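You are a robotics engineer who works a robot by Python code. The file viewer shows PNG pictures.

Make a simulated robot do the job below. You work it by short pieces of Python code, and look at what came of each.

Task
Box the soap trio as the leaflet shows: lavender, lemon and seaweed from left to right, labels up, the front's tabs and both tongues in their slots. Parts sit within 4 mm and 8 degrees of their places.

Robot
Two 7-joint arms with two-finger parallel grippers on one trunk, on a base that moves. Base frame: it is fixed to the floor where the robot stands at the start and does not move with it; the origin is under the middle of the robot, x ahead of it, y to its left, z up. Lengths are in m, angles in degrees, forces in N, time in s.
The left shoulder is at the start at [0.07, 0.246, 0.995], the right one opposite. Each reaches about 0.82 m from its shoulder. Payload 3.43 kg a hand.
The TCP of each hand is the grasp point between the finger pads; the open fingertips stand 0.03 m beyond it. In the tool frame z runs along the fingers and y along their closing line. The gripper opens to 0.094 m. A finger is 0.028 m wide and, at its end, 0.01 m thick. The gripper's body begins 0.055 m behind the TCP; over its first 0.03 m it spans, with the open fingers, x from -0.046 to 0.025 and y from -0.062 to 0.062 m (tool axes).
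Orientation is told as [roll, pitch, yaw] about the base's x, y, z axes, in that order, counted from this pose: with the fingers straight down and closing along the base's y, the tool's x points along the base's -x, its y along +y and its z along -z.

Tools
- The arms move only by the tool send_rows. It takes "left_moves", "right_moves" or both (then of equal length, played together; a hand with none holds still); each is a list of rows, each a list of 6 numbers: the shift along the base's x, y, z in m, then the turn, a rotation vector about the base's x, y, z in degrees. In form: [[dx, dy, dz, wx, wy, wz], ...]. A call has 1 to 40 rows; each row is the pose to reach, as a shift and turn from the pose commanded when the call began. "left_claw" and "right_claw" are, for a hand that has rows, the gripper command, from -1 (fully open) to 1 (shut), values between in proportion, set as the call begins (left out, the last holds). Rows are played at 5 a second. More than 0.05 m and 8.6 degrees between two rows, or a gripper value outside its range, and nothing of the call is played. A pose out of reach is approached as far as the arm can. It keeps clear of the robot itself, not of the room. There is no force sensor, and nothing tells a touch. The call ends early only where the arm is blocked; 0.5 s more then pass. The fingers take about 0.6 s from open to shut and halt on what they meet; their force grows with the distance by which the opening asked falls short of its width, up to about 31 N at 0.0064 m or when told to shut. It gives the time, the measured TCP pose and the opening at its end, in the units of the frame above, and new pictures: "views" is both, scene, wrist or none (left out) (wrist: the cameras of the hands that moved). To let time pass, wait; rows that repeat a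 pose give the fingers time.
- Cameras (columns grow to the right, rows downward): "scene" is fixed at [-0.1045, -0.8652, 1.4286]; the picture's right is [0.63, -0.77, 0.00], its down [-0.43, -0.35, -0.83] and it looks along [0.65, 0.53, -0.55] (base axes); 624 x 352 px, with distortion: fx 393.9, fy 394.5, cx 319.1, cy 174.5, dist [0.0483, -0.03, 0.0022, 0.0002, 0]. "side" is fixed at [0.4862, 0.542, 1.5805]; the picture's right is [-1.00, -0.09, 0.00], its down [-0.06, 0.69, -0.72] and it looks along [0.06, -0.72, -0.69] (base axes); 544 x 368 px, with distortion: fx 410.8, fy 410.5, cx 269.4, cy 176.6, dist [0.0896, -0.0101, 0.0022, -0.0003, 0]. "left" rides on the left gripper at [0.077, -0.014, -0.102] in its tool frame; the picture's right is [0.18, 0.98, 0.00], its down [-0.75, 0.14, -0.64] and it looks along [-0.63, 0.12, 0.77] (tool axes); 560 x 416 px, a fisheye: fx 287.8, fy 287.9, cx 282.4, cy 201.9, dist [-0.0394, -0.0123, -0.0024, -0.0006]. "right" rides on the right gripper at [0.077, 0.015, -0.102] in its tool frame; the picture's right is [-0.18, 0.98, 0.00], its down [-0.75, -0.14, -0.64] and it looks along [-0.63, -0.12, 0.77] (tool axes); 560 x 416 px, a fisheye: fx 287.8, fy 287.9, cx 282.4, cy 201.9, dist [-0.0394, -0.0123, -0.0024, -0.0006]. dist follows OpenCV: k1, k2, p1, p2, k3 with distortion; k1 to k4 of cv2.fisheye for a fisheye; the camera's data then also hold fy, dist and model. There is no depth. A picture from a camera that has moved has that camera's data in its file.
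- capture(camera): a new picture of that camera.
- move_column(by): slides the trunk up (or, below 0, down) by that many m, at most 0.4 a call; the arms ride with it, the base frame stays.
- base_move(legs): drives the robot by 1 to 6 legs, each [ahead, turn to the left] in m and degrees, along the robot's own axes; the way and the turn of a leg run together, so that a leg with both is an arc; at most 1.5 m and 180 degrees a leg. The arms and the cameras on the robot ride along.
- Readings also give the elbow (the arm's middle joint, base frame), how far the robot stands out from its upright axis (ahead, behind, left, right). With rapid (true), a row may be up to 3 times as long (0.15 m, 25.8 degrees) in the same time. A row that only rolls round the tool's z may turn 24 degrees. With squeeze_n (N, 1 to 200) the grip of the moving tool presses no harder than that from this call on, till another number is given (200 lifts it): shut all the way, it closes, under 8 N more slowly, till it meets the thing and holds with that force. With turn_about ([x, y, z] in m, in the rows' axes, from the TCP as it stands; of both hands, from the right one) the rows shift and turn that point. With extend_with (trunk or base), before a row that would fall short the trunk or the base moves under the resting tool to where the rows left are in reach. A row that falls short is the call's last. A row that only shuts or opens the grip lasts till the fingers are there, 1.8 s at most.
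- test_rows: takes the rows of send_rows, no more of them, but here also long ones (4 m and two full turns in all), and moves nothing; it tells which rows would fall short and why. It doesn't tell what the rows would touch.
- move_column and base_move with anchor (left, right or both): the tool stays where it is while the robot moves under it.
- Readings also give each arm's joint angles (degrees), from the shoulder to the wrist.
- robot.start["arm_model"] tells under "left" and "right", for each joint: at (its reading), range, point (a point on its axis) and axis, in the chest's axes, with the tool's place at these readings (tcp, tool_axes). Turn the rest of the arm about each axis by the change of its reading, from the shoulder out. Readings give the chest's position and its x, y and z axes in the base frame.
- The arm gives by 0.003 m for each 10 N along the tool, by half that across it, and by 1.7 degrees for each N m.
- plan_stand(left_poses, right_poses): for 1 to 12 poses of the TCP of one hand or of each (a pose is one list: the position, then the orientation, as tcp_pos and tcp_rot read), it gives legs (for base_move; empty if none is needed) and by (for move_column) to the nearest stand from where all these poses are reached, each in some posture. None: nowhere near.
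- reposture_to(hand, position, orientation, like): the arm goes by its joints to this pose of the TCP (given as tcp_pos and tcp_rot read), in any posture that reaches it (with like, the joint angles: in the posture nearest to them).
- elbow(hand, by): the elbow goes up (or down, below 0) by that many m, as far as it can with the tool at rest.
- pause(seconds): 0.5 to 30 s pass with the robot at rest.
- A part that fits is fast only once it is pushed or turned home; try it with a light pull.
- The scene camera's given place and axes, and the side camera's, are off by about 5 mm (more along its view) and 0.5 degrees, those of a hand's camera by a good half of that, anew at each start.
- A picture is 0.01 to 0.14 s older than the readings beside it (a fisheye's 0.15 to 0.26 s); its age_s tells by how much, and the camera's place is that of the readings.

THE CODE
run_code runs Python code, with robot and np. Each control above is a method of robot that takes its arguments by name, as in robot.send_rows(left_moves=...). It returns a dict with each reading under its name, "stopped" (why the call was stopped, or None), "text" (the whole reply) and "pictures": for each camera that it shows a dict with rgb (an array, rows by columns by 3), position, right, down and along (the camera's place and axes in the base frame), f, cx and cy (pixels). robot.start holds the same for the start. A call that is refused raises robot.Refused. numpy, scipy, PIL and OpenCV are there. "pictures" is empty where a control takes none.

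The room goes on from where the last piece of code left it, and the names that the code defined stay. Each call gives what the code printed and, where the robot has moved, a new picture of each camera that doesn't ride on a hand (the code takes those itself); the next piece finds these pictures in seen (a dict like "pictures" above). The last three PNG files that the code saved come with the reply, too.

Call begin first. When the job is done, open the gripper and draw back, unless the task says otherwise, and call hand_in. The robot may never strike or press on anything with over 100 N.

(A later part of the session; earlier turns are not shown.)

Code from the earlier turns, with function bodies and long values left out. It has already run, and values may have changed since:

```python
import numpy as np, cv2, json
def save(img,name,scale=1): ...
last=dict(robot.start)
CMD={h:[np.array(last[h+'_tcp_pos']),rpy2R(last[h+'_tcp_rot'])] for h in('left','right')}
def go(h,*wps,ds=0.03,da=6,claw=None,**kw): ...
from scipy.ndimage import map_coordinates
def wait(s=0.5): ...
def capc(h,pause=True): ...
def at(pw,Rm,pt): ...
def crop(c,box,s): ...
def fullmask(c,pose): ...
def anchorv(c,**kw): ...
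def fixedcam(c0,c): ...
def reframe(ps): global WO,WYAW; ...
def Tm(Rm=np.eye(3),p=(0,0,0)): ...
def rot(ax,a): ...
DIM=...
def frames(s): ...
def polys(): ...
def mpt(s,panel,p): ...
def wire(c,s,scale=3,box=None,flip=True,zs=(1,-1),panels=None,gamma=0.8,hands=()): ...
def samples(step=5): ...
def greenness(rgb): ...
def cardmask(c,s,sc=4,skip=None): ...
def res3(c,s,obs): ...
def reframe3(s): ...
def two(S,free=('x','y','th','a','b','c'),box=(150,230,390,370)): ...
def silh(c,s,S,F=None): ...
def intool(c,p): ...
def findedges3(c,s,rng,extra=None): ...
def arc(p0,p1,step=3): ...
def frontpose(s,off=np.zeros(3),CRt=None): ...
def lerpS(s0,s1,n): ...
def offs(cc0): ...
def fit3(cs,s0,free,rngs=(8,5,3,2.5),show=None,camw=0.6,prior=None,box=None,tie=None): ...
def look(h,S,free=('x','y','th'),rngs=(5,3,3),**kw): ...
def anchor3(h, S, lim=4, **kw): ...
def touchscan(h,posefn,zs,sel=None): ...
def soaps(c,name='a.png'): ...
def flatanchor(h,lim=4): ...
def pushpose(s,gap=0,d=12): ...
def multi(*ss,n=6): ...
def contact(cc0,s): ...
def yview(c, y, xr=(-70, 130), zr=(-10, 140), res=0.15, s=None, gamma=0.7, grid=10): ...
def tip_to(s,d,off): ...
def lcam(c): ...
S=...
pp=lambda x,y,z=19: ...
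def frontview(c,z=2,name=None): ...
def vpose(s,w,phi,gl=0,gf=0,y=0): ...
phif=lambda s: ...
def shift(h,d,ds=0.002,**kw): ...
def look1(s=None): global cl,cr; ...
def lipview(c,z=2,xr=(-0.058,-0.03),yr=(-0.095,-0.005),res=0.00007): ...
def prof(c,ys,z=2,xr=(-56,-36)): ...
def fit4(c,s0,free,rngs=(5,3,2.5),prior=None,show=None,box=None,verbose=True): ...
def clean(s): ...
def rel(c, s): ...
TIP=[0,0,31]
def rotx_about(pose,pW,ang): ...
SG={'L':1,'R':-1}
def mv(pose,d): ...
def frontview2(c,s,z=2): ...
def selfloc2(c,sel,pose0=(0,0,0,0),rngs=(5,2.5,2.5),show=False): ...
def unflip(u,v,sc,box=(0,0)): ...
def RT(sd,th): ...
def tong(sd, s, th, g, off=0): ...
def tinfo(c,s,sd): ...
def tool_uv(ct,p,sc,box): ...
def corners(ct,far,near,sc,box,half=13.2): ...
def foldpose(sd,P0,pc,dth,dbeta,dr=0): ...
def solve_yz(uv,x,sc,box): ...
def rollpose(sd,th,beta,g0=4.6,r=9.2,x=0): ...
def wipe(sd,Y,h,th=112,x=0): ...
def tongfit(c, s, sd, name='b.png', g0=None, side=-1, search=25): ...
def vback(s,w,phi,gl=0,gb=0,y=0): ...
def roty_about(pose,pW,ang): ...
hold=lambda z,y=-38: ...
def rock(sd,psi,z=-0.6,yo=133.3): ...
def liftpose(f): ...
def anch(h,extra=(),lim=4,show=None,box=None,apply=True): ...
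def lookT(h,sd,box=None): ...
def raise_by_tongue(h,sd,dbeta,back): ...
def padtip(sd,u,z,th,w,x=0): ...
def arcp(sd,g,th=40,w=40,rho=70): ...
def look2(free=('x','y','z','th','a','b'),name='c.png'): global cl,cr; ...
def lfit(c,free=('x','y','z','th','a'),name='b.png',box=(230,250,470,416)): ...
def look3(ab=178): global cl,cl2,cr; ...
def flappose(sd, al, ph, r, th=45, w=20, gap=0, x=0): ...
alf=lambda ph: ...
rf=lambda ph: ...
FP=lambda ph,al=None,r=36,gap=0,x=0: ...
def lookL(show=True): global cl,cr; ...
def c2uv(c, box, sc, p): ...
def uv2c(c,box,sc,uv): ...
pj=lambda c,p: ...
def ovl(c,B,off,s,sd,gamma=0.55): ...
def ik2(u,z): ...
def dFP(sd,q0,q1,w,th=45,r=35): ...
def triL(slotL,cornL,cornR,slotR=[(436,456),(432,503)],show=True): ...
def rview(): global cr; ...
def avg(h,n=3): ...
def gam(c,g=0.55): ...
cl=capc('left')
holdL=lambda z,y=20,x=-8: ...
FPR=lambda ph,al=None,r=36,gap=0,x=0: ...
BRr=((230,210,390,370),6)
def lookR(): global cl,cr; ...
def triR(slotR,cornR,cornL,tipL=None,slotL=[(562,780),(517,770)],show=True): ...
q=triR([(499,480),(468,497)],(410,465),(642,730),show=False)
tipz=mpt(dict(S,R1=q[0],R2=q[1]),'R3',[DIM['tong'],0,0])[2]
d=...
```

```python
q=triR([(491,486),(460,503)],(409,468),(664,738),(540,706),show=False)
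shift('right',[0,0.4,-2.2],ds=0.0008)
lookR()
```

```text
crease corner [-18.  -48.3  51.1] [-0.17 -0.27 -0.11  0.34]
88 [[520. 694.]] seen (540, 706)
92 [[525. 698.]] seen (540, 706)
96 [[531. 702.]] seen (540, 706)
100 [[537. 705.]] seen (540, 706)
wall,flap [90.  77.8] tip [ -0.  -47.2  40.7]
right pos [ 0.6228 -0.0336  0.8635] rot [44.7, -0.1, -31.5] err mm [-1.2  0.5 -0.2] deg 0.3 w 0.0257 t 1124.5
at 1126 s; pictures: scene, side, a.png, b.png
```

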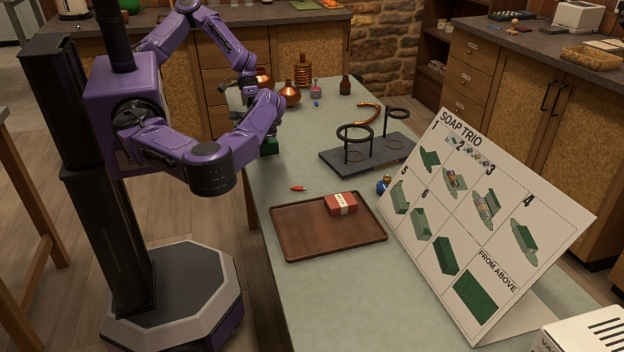

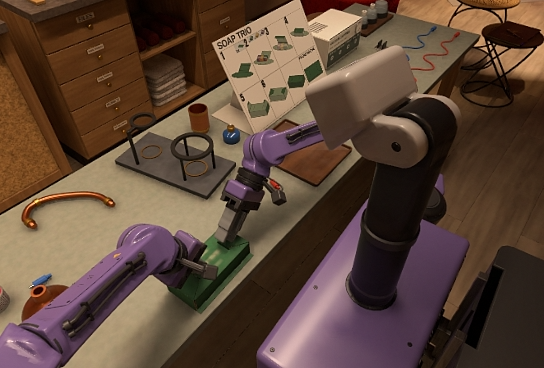

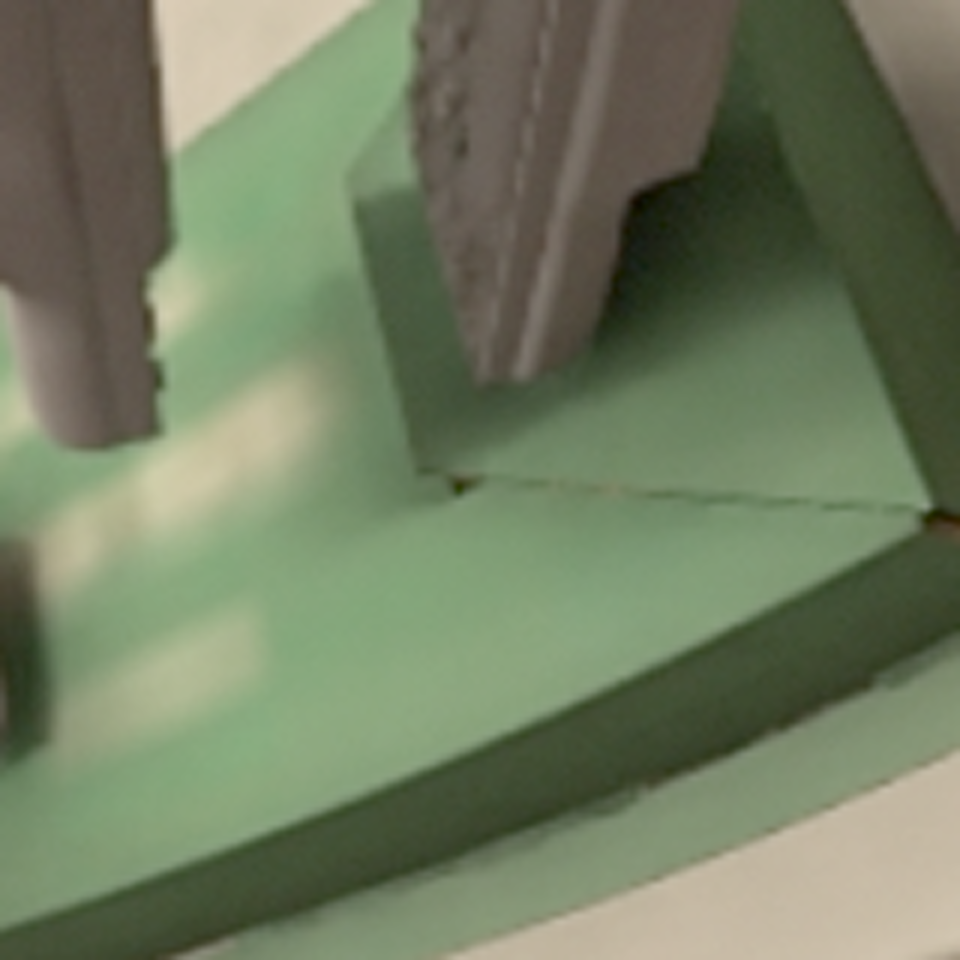

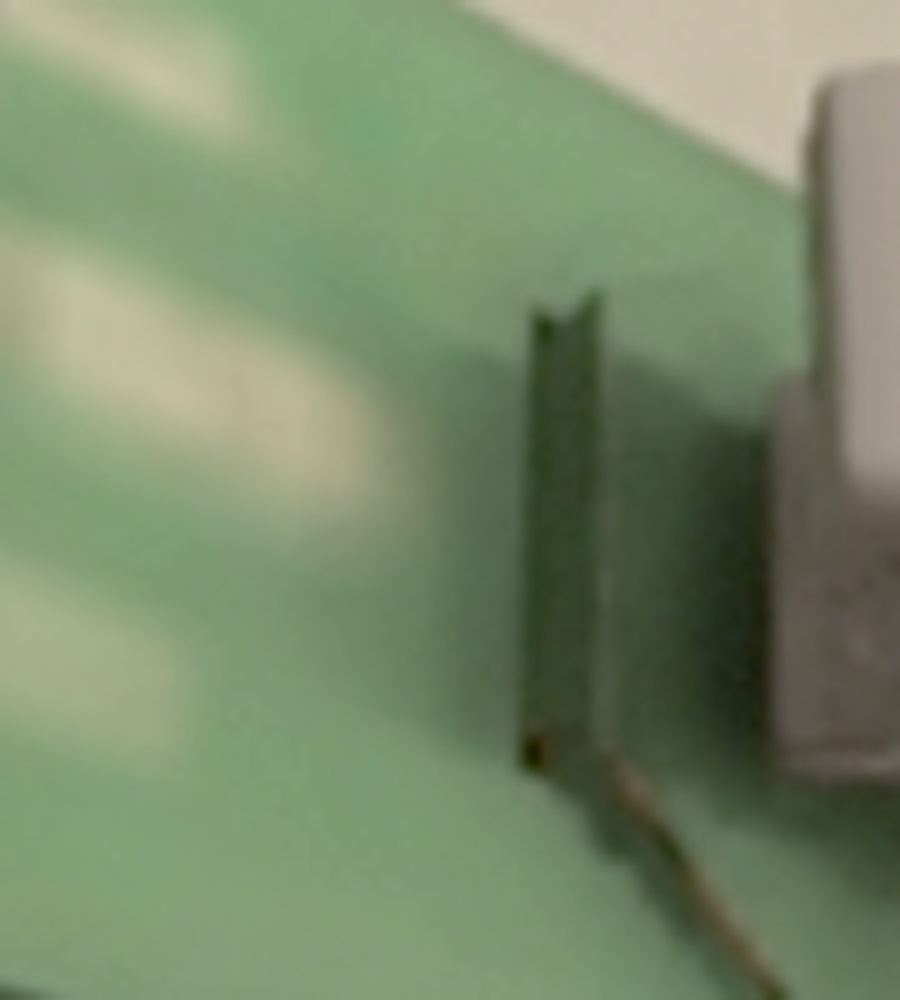

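```python
q=triR([(483,484),(452,501)],(418,471),(603,753),show=False)
d=dFP('R',q,(90.2,89.8),26); print(d.round(2))
def lview():
    global cl
    cl=capc('left'); return crop(gam(cl),(350,255,390,335),8)
ims=[]
shift('right',d,ds=0.001); ims.append(lview())
shift('right',[0,-0.5,-1.4],ds=0.001); ims.append(lview())
shift('right',[0,-0.5,-1.2],ds=0.001); ims.append(lview())
lookR(); save(np.hstack(ims),'b.png')
```

```text
crease corner [-17.6 -47.2  46.9] [-0.48 -0.8  -0.33  1.01]
wall,flap [90.5 83.2] tip [ -0.  -47.2  36.5]
[ 0.    0.59 -2.96]
right pos [ 0.6235 -0.0333  0.8622] rot [44.8, -0.4, -31.5] err mm [-0.8  0.3  1.5] deg 0.5 w 0.0253 t 1126.7
right pos [ 0.6234 -0.0333  0.8621] rot [44.8, -0.4, -31.5] err mm [-0.7  0.7  2.8] deg 0.5 w 0.025 t 1127.7
right pos [ 0.6223 -0.034   0.8601] rot [45.0, -0.3, -31.4] err mm [-1.5  0.4  2. ] deg 0.3 w 0.0249 t 1128.9
at 1130 s; pictures: scene, side, a.png, b.png
```

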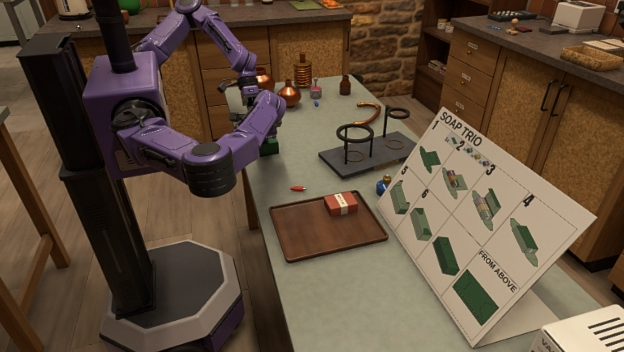

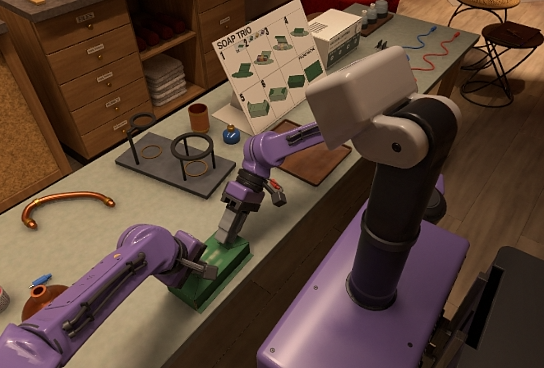

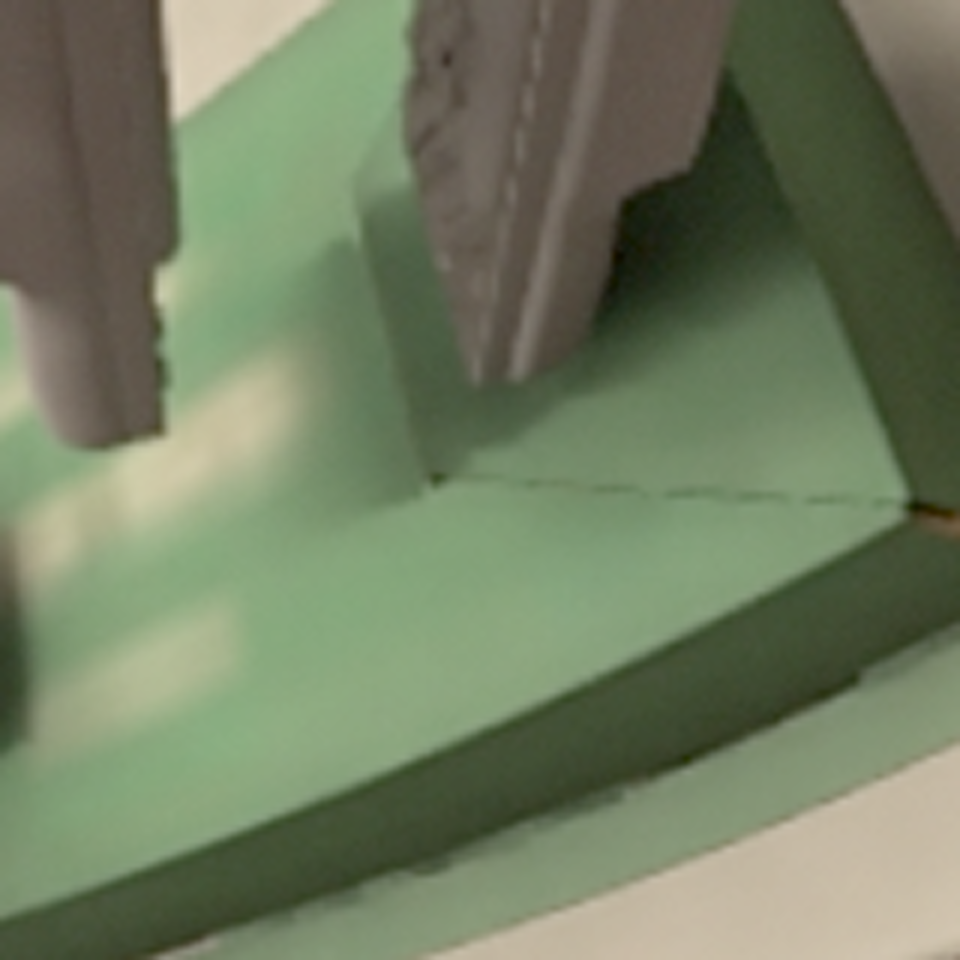

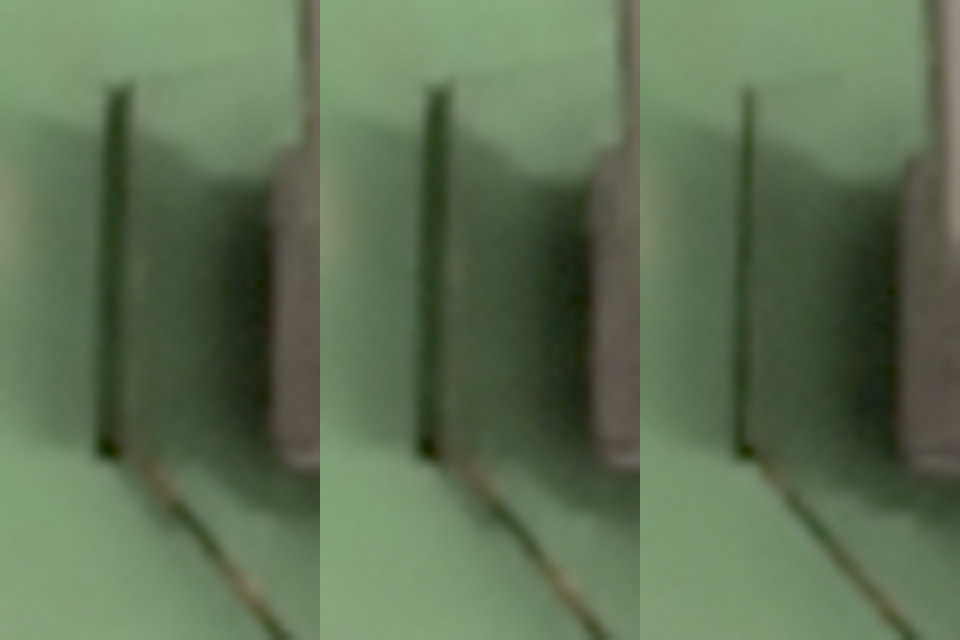

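```python
ims=[]
shift('right',[0,-1.0,2.2],ds=0.001); ims.append(lview())
shift('right',[0,-2.0,2.0],ds=0.0008); ims.append(lview())
shift('right',[0,-2.0,2.5],ds=0.0008); ims.append(lview())
shift('right',[0,-3.0,7],ds=0.002); ims.append(lview())
S.update(R1=89.7,R2=90.3)
lookR(); save(np.hstack(ims),'b.png')
save(crop(gam(cl),(100,200,460,416),3),'c.png')
```

```text
right pos [ 0.6218 -0.0336  0.8607] rot [45.0, -0.2, -31.4] err mm [-1.5  1.7  0.4] deg 0.2 w 0.025 t 1131.3
right pos [ 0.6206 -0.0365  0.863 ] rot [44.7, 0.0, -31.4] err mm [-1.6  0.5  0.7] deg 0.3 w 0.0259 t 1132.9
right pos [ 0.6206 -0.039   0.8644] rot [44.7, 0.0, -31.4] err mm [-0.6 -0.3 -0.4] deg 0.3 w 0.0259 t 1134.8
right pos [ 0.6179 -0.0398  0.8706] rot [44.6, -0.2, -31.5] err mm [-1.7  1.5 -1.2] deg 0.5 w 0.0259 t 1136.3
at 1138 s; pictures: scene, side, a.png, b.png, c.png
```

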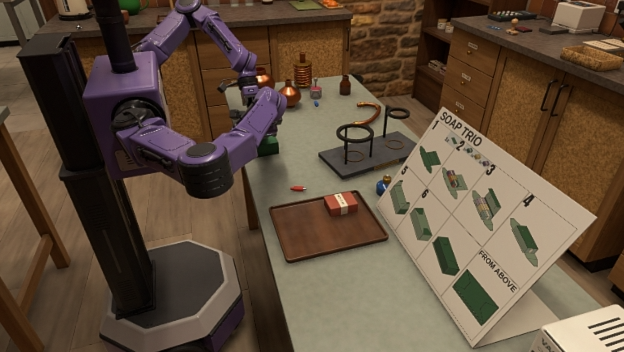

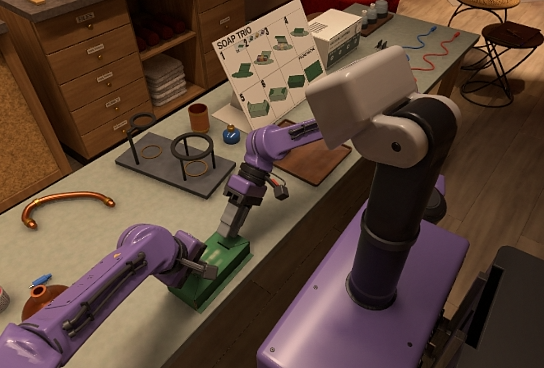

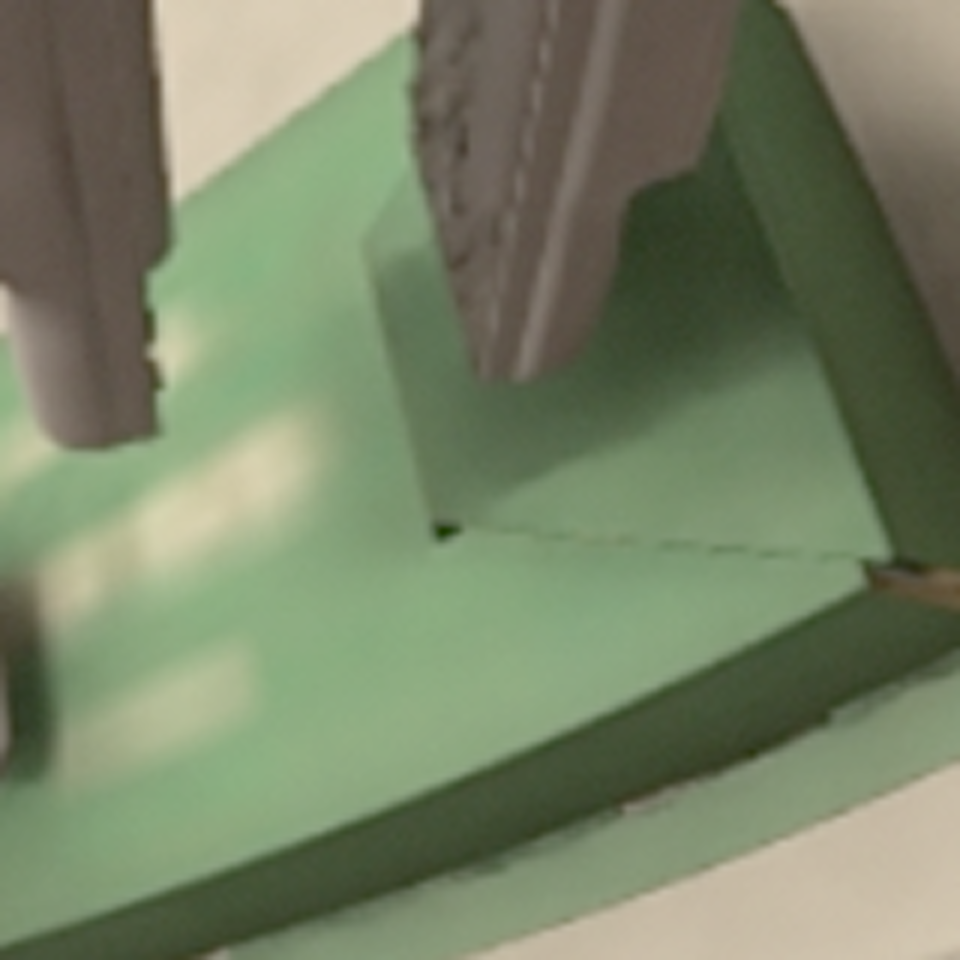

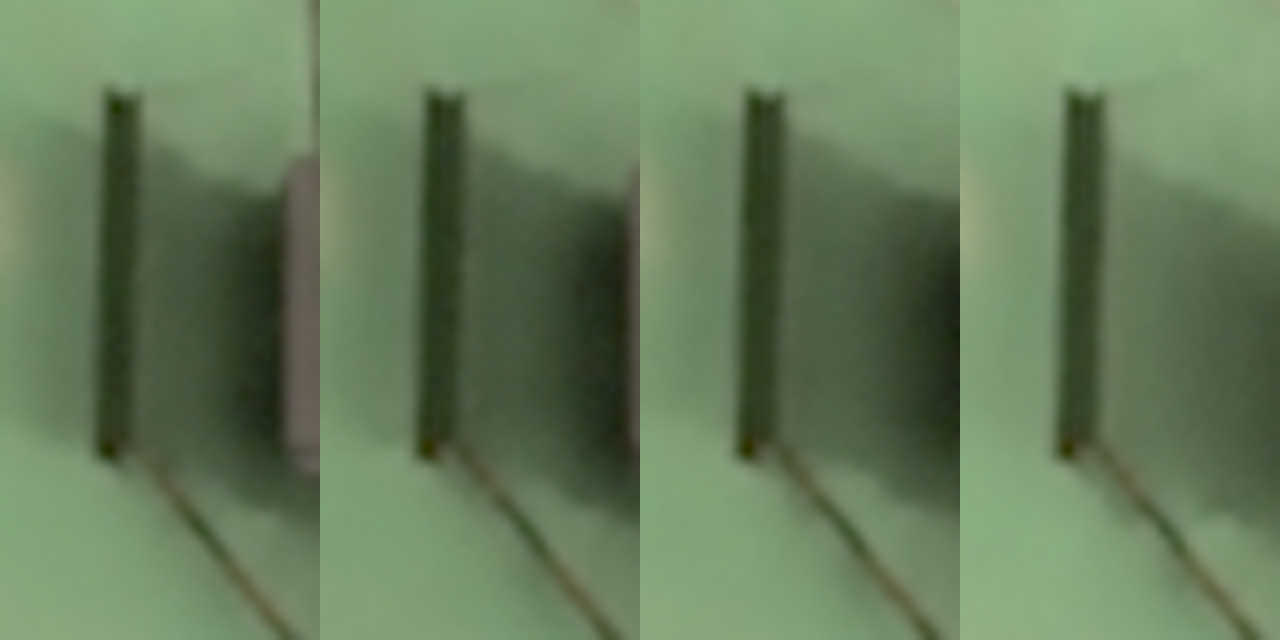

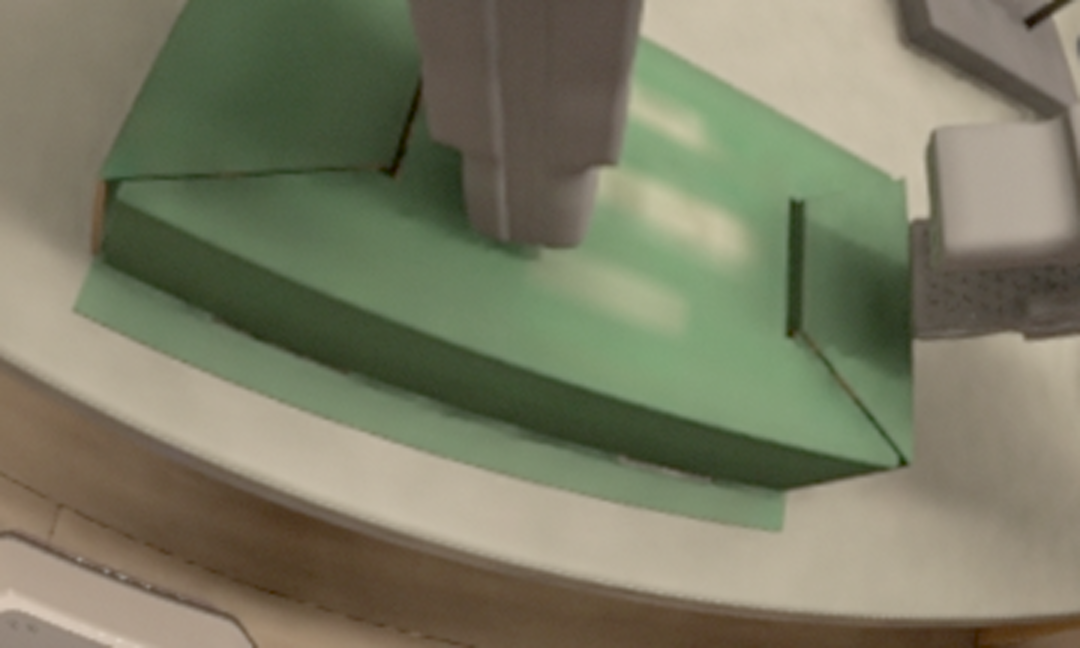

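```python
def prof_line(c,p0,p1,n=40,half=6):
    # mean profile across the image of the line p0-p1 (W mm)
    Q=pj(c,np.linspace(p0,p1,n)); t=np.gradient(Q,axis=0); t/=np.linalg.norm(t,axis=1,keepdims=True); nn=np.c_[-t[:,1],t[:,0]]
    ss=np.arange(-half,half+.01,0.1); g=c['rgb'][...,1].astype(float)
    return ss,np.array([map_coordinates(g,(Q+s_*nn)[:,::-1].T,order=3).mean() for s_ in ss])
def edgepos(c,p0,p1,half=5):
    ss,pr=prof_line(c,p0,p1,half=half); gr=abs(np.gradient(pr)); j=np.argmax(gr); w=np.maximum(gr-0.4*gr[j],0)*(abs(ss-ss[j])<2); return (ss*w).sum()/w.sum()
def frontmeas(c,y0=-75,y1=-30):
    e=edgepos(c,[-42,y0,41.3],[-42,y1,41.3]); l=edgepos(c,[-53,y0,2],[-53,y1,2]); return round(e,2),round(l,2)
shift('left',[0,0,5],ds=0.002)
go('left',holdL(49,y=3,x=-25),ds=0.005)
cr=avg('right',2); print('free',frontmeas(cr))
m=(pj(cr,[-42,-50,42.3])-pj(cr,[-42,-50,41.3])); tt=pj(cr,[-42,-49,41.3])-pj(cr,[-42,-50,41.3]); tt/=np.linalg.norm(tt); print('px per mm up',m@np.array([-tt[1],tt[0]]))
ims=[crop(gam(cr),(220,290,400,400),3)]
for z in(45,43.5,42,41,40):
    go('left',holdL(z,y=3,x=-25),ds=0.001); cr=avg('right',2); print(z,frontmeas(cr))
ims.append(crop(gam(cr),(220,290,400,400),3))
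for z in(44,49):
    go('left',holdL(z,y=3,x=-25),ds=0.001); cr=avg('right',2); print(z,frontmeas(cr))
ims.append(crop(gam(cr),(220,290,400,400),3)); save(np.vstack(ims),'a.png')
```

```text
left pos [0.6727 0.0598 0.8542] rot [-30.3, -0.1, -31.7] err mm [ 0.7 -0.1 -0.7] deg 0.4 w 0.0 t 1138.7
left pos [0.6491 0.0553 0.8543] rot [-30.3, -0.1, -31.7] err mm [ 0.4  1.  -0.7] deg 0.4 w 0.0 t 1140.1
free (np.float64(0.23), np.float64(-0.81))
px per mm up 0.4696690716317197
left pos [0.649  0.0562 0.8516] rot [-30.4, -0.1, -31.7] err mm [0.3 1.9 0.6] deg 0.5 w 0.0 t 1141.6
45 (np.float64(0.29), np.float64(-0.75))
left pos [0.6485 0.0562 0.8512] rot [-30.4, -0.2, -31.7] err mm [-0.2  1.9  1.7] deg 0.5 w 0.0 t 1142.7
43.5 (np.float64(0.22), np.float64(-0.8))
left pos [0.6488 0.0556 0.8508] rot [-30.4, -0.2, -31.6] err mm [0.1 1.3 2.8] deg 0.5 w 0.0 t 1143.8
42 (np.float64(0.23), np.float64(-0.75))
left pos [0.6488 0.0556 0.8506] rot [-30.4, -0.2, -31.6] err mm [0.1 1.3 3.6] deg 0.5 w 0.0 t 1144.5
41 (np.float64(0.25), np.float64(-0.75))
left pos [0.6488 0.0557 0.8505] rot [-30.4, -0.2, -31.6] err mm [0.1 1.4 4.5] deg 0.5 w 0.0 t 1145.4
40 (np.float64(0.1), np.float64(-0.87))
left pos [0.6488 0.0556 0.8511] rot [-30.3, -0.1, -31.7] err mm [0.1 1.3 1.1] deg 0.4 w 0.0 t 1146.9
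44 (np.float64(0.26), np.float64(-0.76))
left pos [0.6478 0.0543 0.8548] rot [-30.2, -0.1, -31.7] err mm [-0.9  0.  -0.2] deg 0.4 w 0.0 t 1148.7
49 (np.float64(0.19), np.float64(-0.84))
at 1149 s; pictures: scene, side, a.png
```

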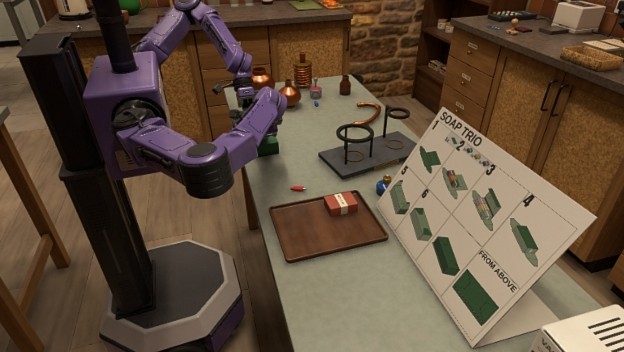

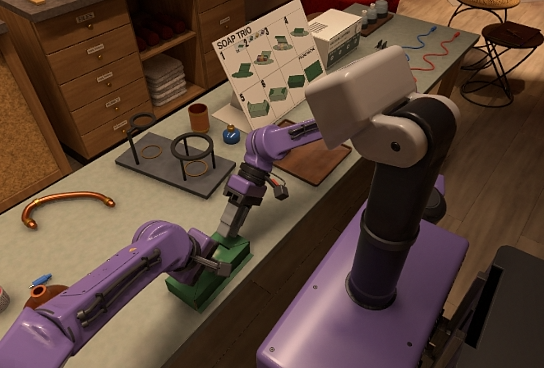

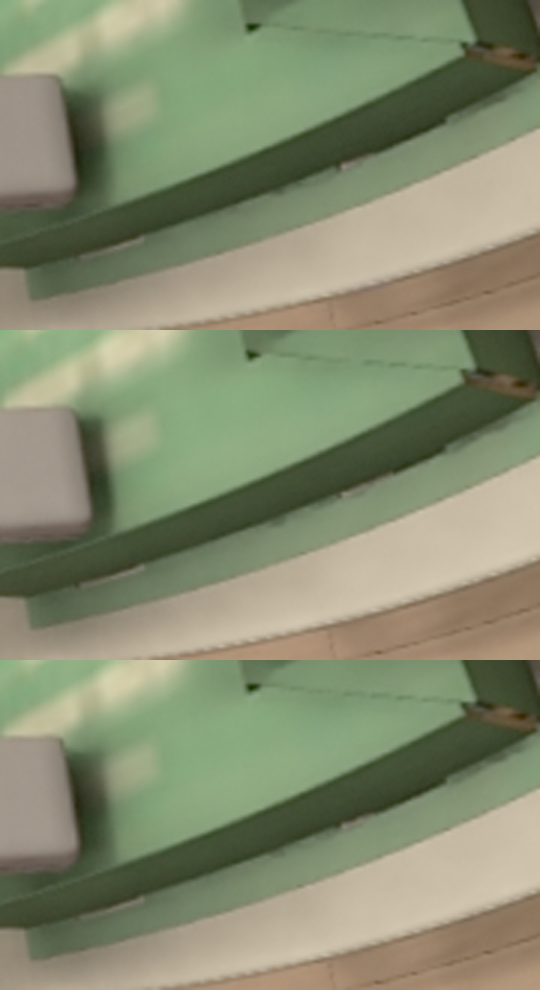

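```python
go('left',holdL(52,y=3,x=-25),holdL(50),holdL(44.3),ds=0.004)
def band(c,sd):
    sg=SG[sd]; ss,pr=prof_line(c,[-12,sg*45,41.3],[12,sg*45,41.3],half=9)
    gr=np.gradient(pr); j0=np.argmin(gr); j1=j0+np.argmax(gr[j0:]); cen=lambda j,g:(lambda w:(ss*w).sum()/w.sum())(np.maximum(g-0.4*g[j],0)*(abs(ss-ss[j])<1.3))
    return round(cen(j1,gr)-cen(j0,-gr),2)
ims=[lview()]; print('free',band(cl,'R'))
for d in([0,4,-9],[0,0,-2.3],[0,3,0],[0,0.5,2],[0,0.5,2.5]):
    shift('right',d,ds=0.0015); ims.append(lview()); print(d,band(cl,'R'))
save(np.hstack([i[:,60:] for i in ims]),'b.png')
cr=capc('right'); save(crop(gam(cr),*BRr),'a.png')
```

```text
left pos [0.6721 0.06   0.8517] rot [-30.3, -0.1, -31.7] err mm [0.1 0.1 1.4] deg 0.4 w 0.0 t 1151.4
free 5.29
right pos [ 0.6203 -0.0377  0.8629] rot [44.7, -0.1, -31.4] err mm [-1.4  0.1  0.1] deg 0.3 w 0.0255 t 1153.6
[0, 4, -9] 4.77
right pos [ 0.6203 -0.0376  0.8624] rot [44.8, -0.1, -31.4] err mm [-1.4  0.2  1.9] deg 0.2 w 0.0255 t 1154.6
[0, 0, -2.3] 3.63
right pos [ 0.6204 -0.0359  0.8601] rot [44.9, 0.0, -31.4] err mm [-2.9 -0.6 -0.4] deg 0.1 w 0.0255 t 1155.9
[0, 3, 0] 2.14
right pos [ 0.6223 -0.036   0.8605] rot [44.8, -0.2, -31.3] err mm [-1.2 -1.1 -2. ] deg 0.3 w 0.0257 t 1157.1
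[0, 0.5, 2] 3.63
right pos [ 0.6214 -0.0336  0.865 ] rot [44.8, -0.3, -31.3] err mm [-2.4  0.8 -0. ] deg 0.4 w 0.0257 t 1158.6
[0, 0.5, 2.5] 5.25
at 1160 s; pictures: scene, side, b.png, a.png
```

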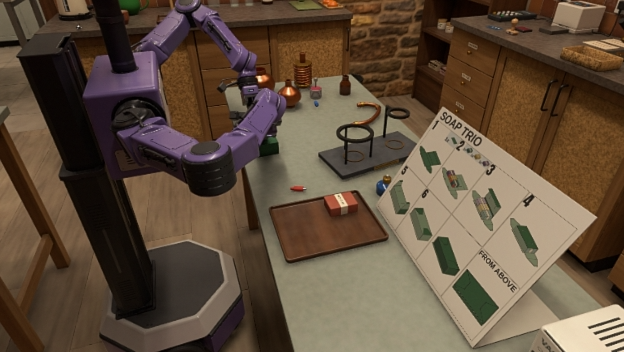

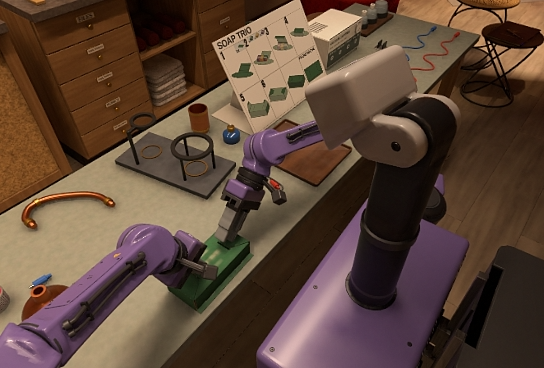

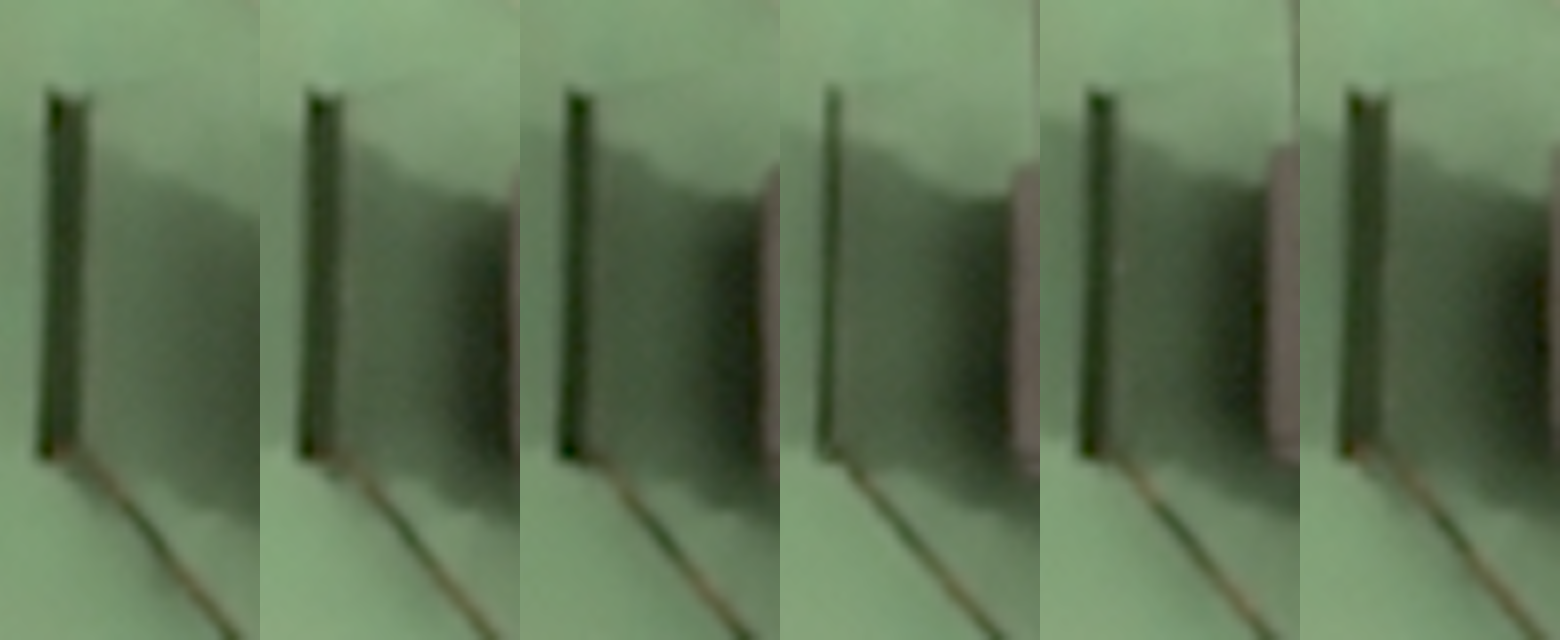

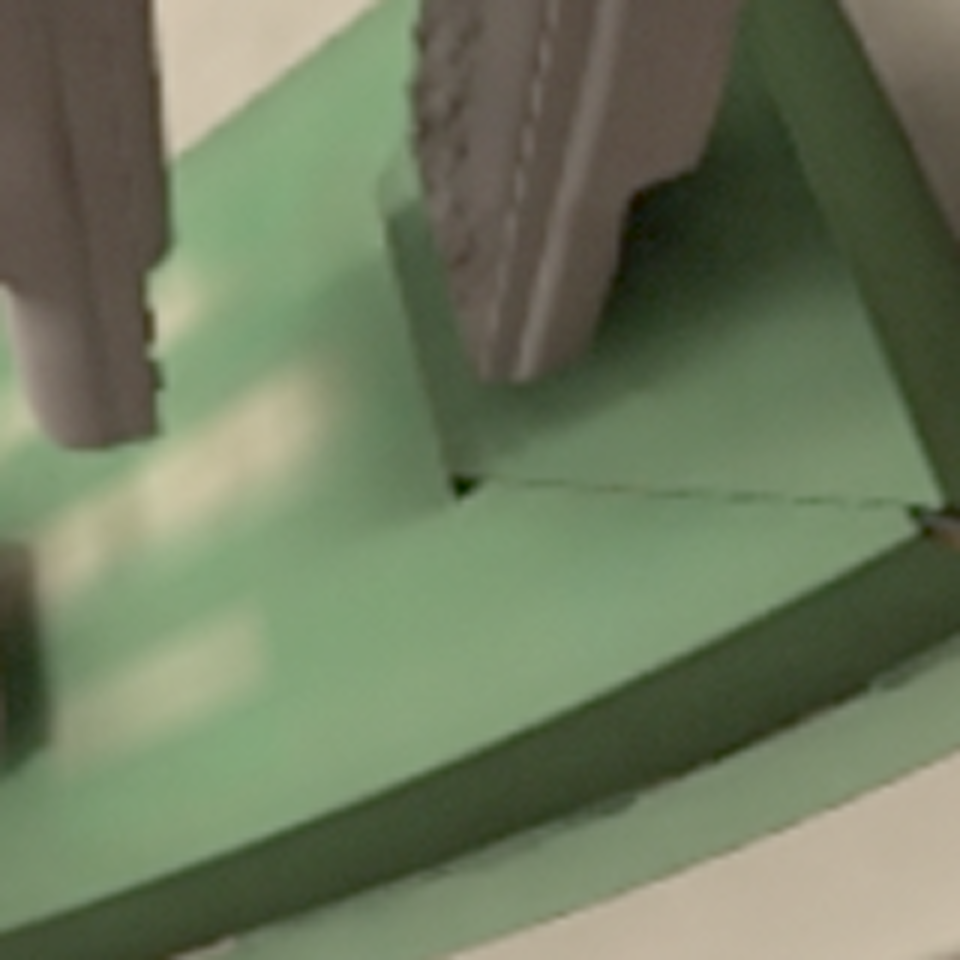

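```python
ims=[]
for d in([0,-0.5,-4.5],[0,-1.5,-1.3],[0,-1.8,0],[0,-1.2,2.0],[0,-1.5,2.5],[0,-3,7]):
    shift('right',d,ds=0.001); ims.append(lview()); print(d,band(cl,'R'))
save(np.hstack([i[:,60:] for i in ims]),'b.png')
for i in range(3):
    wait(20); cl=avg('left',2); print('t',last['time'],band(cl,'R'))
cr=capc('right'); save(crop(gam(cr),*BRr),'a.png')
```

```text
right pos [ 0.6233 -0.0348  0.8606] rot [45.0, -0.2, -31.5] err mm [-0.2  0.1  0.1] deg 0.2 w 0.0253 t 1160.8
[0, -0.5, -4.5] 3.52
right pos [ 0.6216 -0.035   0.8603] rot [45.2, -0.2, -31.4] err mm [-1.2  1.1  1.1] deg 0.3 w 0.0249 t 1162.0
[0, -1.5, -1.3] 3.96
right pos [ 0.6214 -0.0353  0.8601] rot [45.3, -0.2, -31.4] err mm [-0.4  2.4  0.9] deg 0.4 w 0.0242 t 1163.1
[0, -1.8, 0] 3.87
right pos [ 0.6206 -0.037   0.8603] rot [45.1, 0.0, -31.3] err mm [-0.6  1.7 -0.9] deg 0.1 w 0.0254 t 1164.5
[0, -1.2, 2.0] 3.83
right pos [ 0.6182 -0.0389  0.8633] rot [44.8, -0.1, -31.4] err mm [-2.2  1.1 -0.4] deg 0.2 w 0.0259 t 1166.0
[0, -1.5, 2.5] 3.83
right pos [ 0.6175 -0.0428  0.8703] rot [44.8, -0.1, -31.4] err mm [-1.3 -0.3 -0.4] deg 0.2 w 0.0259 t 1168.4
[0, -3, 7] 3.83
t 1189.4 3.93
t 1209.9 4.02
t 1230.4 4.11
at 1231 s; pictures: scene, side, b.png, a.png
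```

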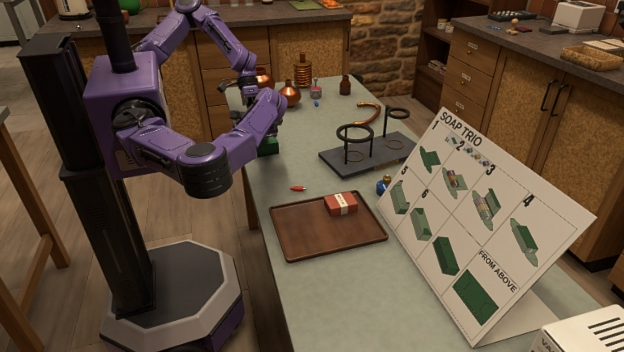

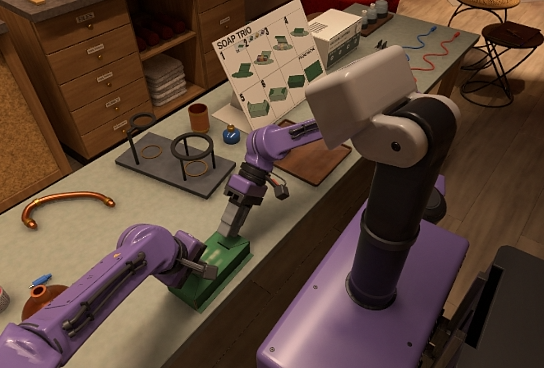

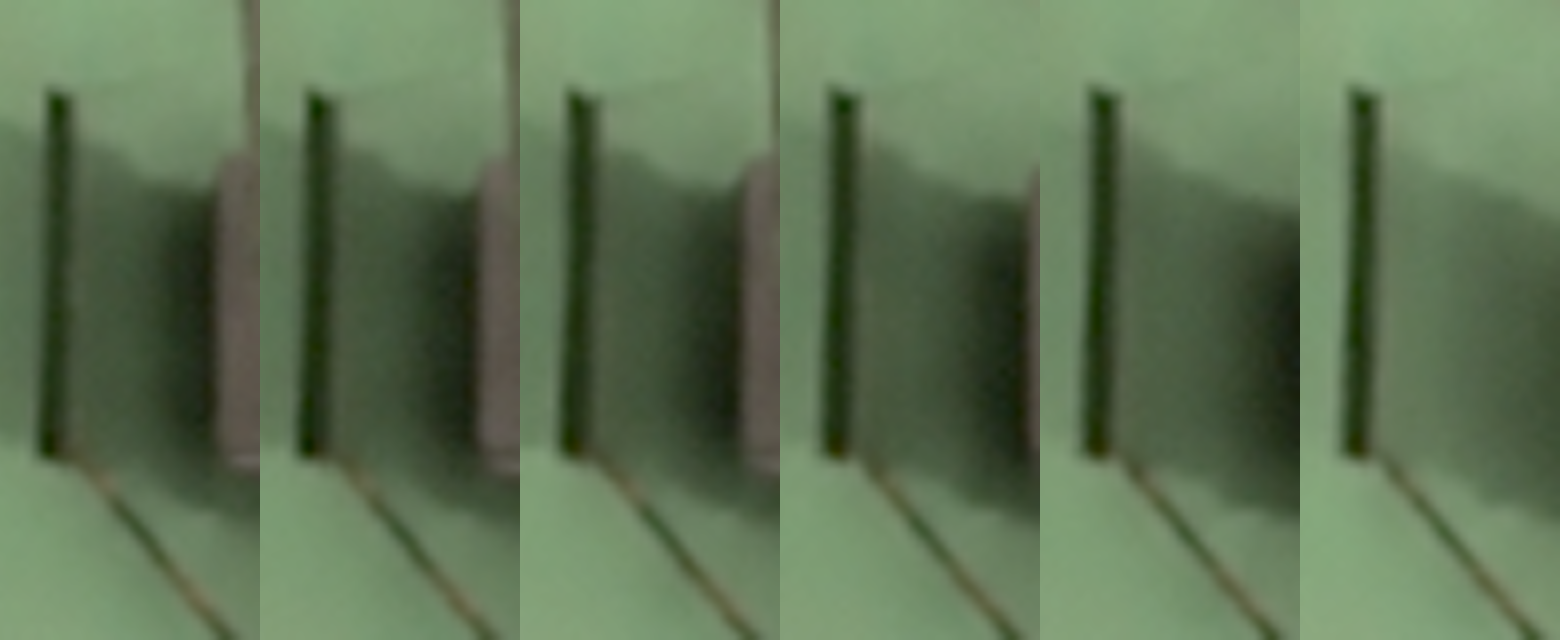

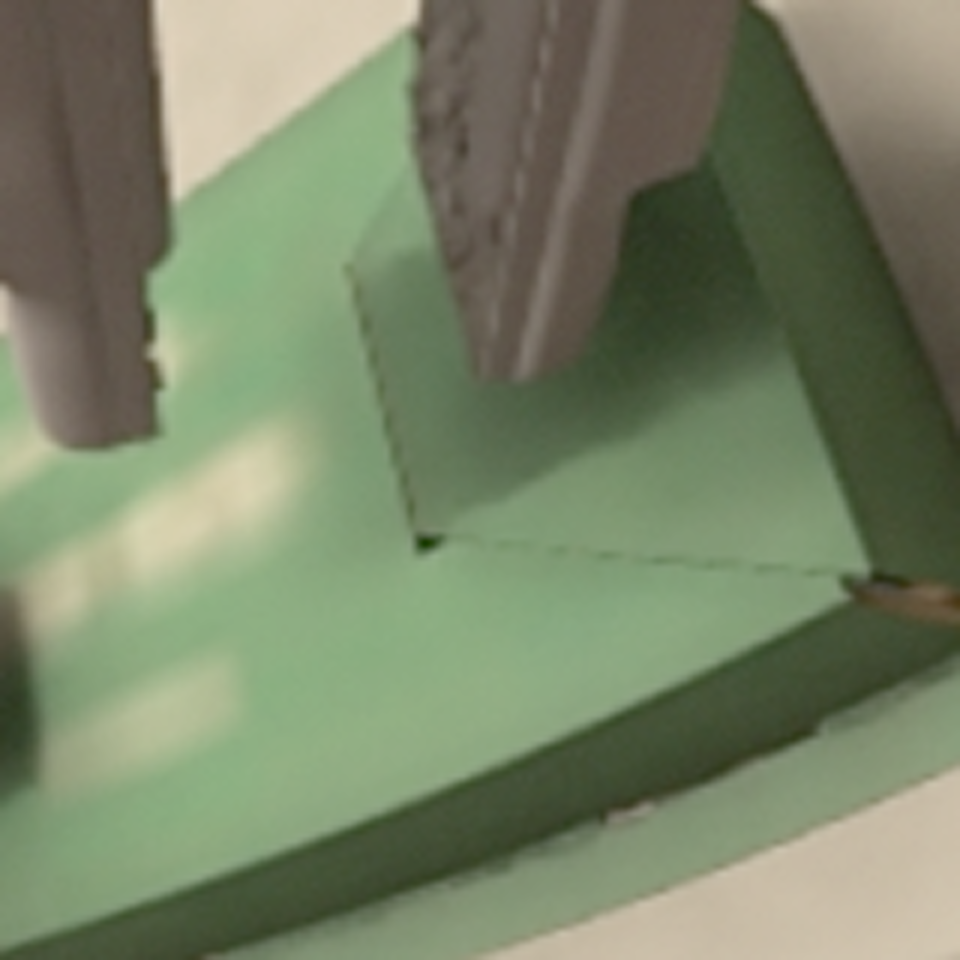

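```python
prs=lambda sd,u,z,th=70: at([0,SG[sd]*u,z],RT(sd,th),TIP)
go('right',mv(CMD['right'],[0,0,10]),prs('R',46,62),ds=0.008,claw=1)
c,s=anch('right',show='c.png',box=(100,200,400,416),apply=True)
go('right',prs('R',43,49),ds=0.004)
for u,z in((43.5,45.5),(44,43),(44.5,40.5)):
    go('right',prs('R',u,z),ds=0.001)
wait(2)
cr=capc('right'); save(crop(gam(cr),*BRr),'a.png')
for u,z in((46,43.5),(48,45),(50,47),(52,50),(70,62)):
    go('right',prs('R',u,z),ds=0.001 if z<55 else 0.005)
ims=[lview()]; print(band(cl,'R'))
for i in range(3):
    wait(20); cl=avg('left',2); print('t',last['time'],band(cl,'R'))
ims.append(lview()); save(np.hstack(ims),'b.png')
```

```text
right pos [ 0.6311 -0.0231  0.8688] rot [19.6, -0.1, -31.3] err mm [ 0.2 -0.2 -1.4] deg 0.4 w 0.0002 t 1232.8
{'x': (0.6, 0.1), 'y': (-1.9, 0.1), 'z': (1.1, 0.1), 'th': (0.1, 0.0)} n 141 med 0.30
anchor shift [-0.27  0.95 -2.91] read-cmd [ 0.3 -0.2 -1.3]
right pos [ 0.6312 -0.0206  0.8607] rot [19.7, -0.1, -31.3] err mm [-1.2 -0.3  3.5] deg 0.3 w 0.0002 t 1234.3
right pos [ 0.6301 -0.0219  0.8559] rot [19.7, -0.1, -31.3] err mm [-2.1 -1.2  2.2] deg 0.3 w 0.0002 t 1235.3
right pos [ 0.631  -0.0214  0.8543] rot [19.8, -0.1, -31.2] err mm [-0.9 -0.3  3.1] deg 0.3 w 0.0002 t 1236.0
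right pos [ 0.6303 -0.021   0.8535] rot [19.9, -0.2, -31.2] err mm [-1.3  0.6  4.8] deg 0.3 w 0.0002 t 1236.8
right pos [ 0.6279 -0.0238  0.8549] rot [19.8, -0.1, -31.4] err mm [-3.  -0.9  3.2] deg 0.2 w 0.0002 t 1240.4
right pos [ 0.6281 -0.0245  0.8553] rot [19.8, -0.1, -31.2] err mm [-1.7  0.1  2.1] deg 0.3 w 0.0002 t 1241.4
right pos [ 0.6261 -0.027   0.8569] rot [19.8, -0.1, -31.2] err mm [-2.7 -0.7  1.7] deg 0.3 w 0.0002 t 1242.4
right pos [ 0.626  -0.0288  0.8602] rot [19.8, -0.1, -31.2] err mm [-1.7 -0.8  2. ] deg 0.3 w 0.0002 t 1243.5
right pos [ 0.6162 -0.0449  0.8723] rot [19.8, -0.1, -31.2] err mm [-2.2 -1.6  2.1] deg 0.3 w 0.0002 t 1245.0
3.43
t 1266.0 3.57
t 1286.5 3.65
t 1307.0 3.71
at 1308 s; pictures: scene, side, c.png, a.png, b.png
```

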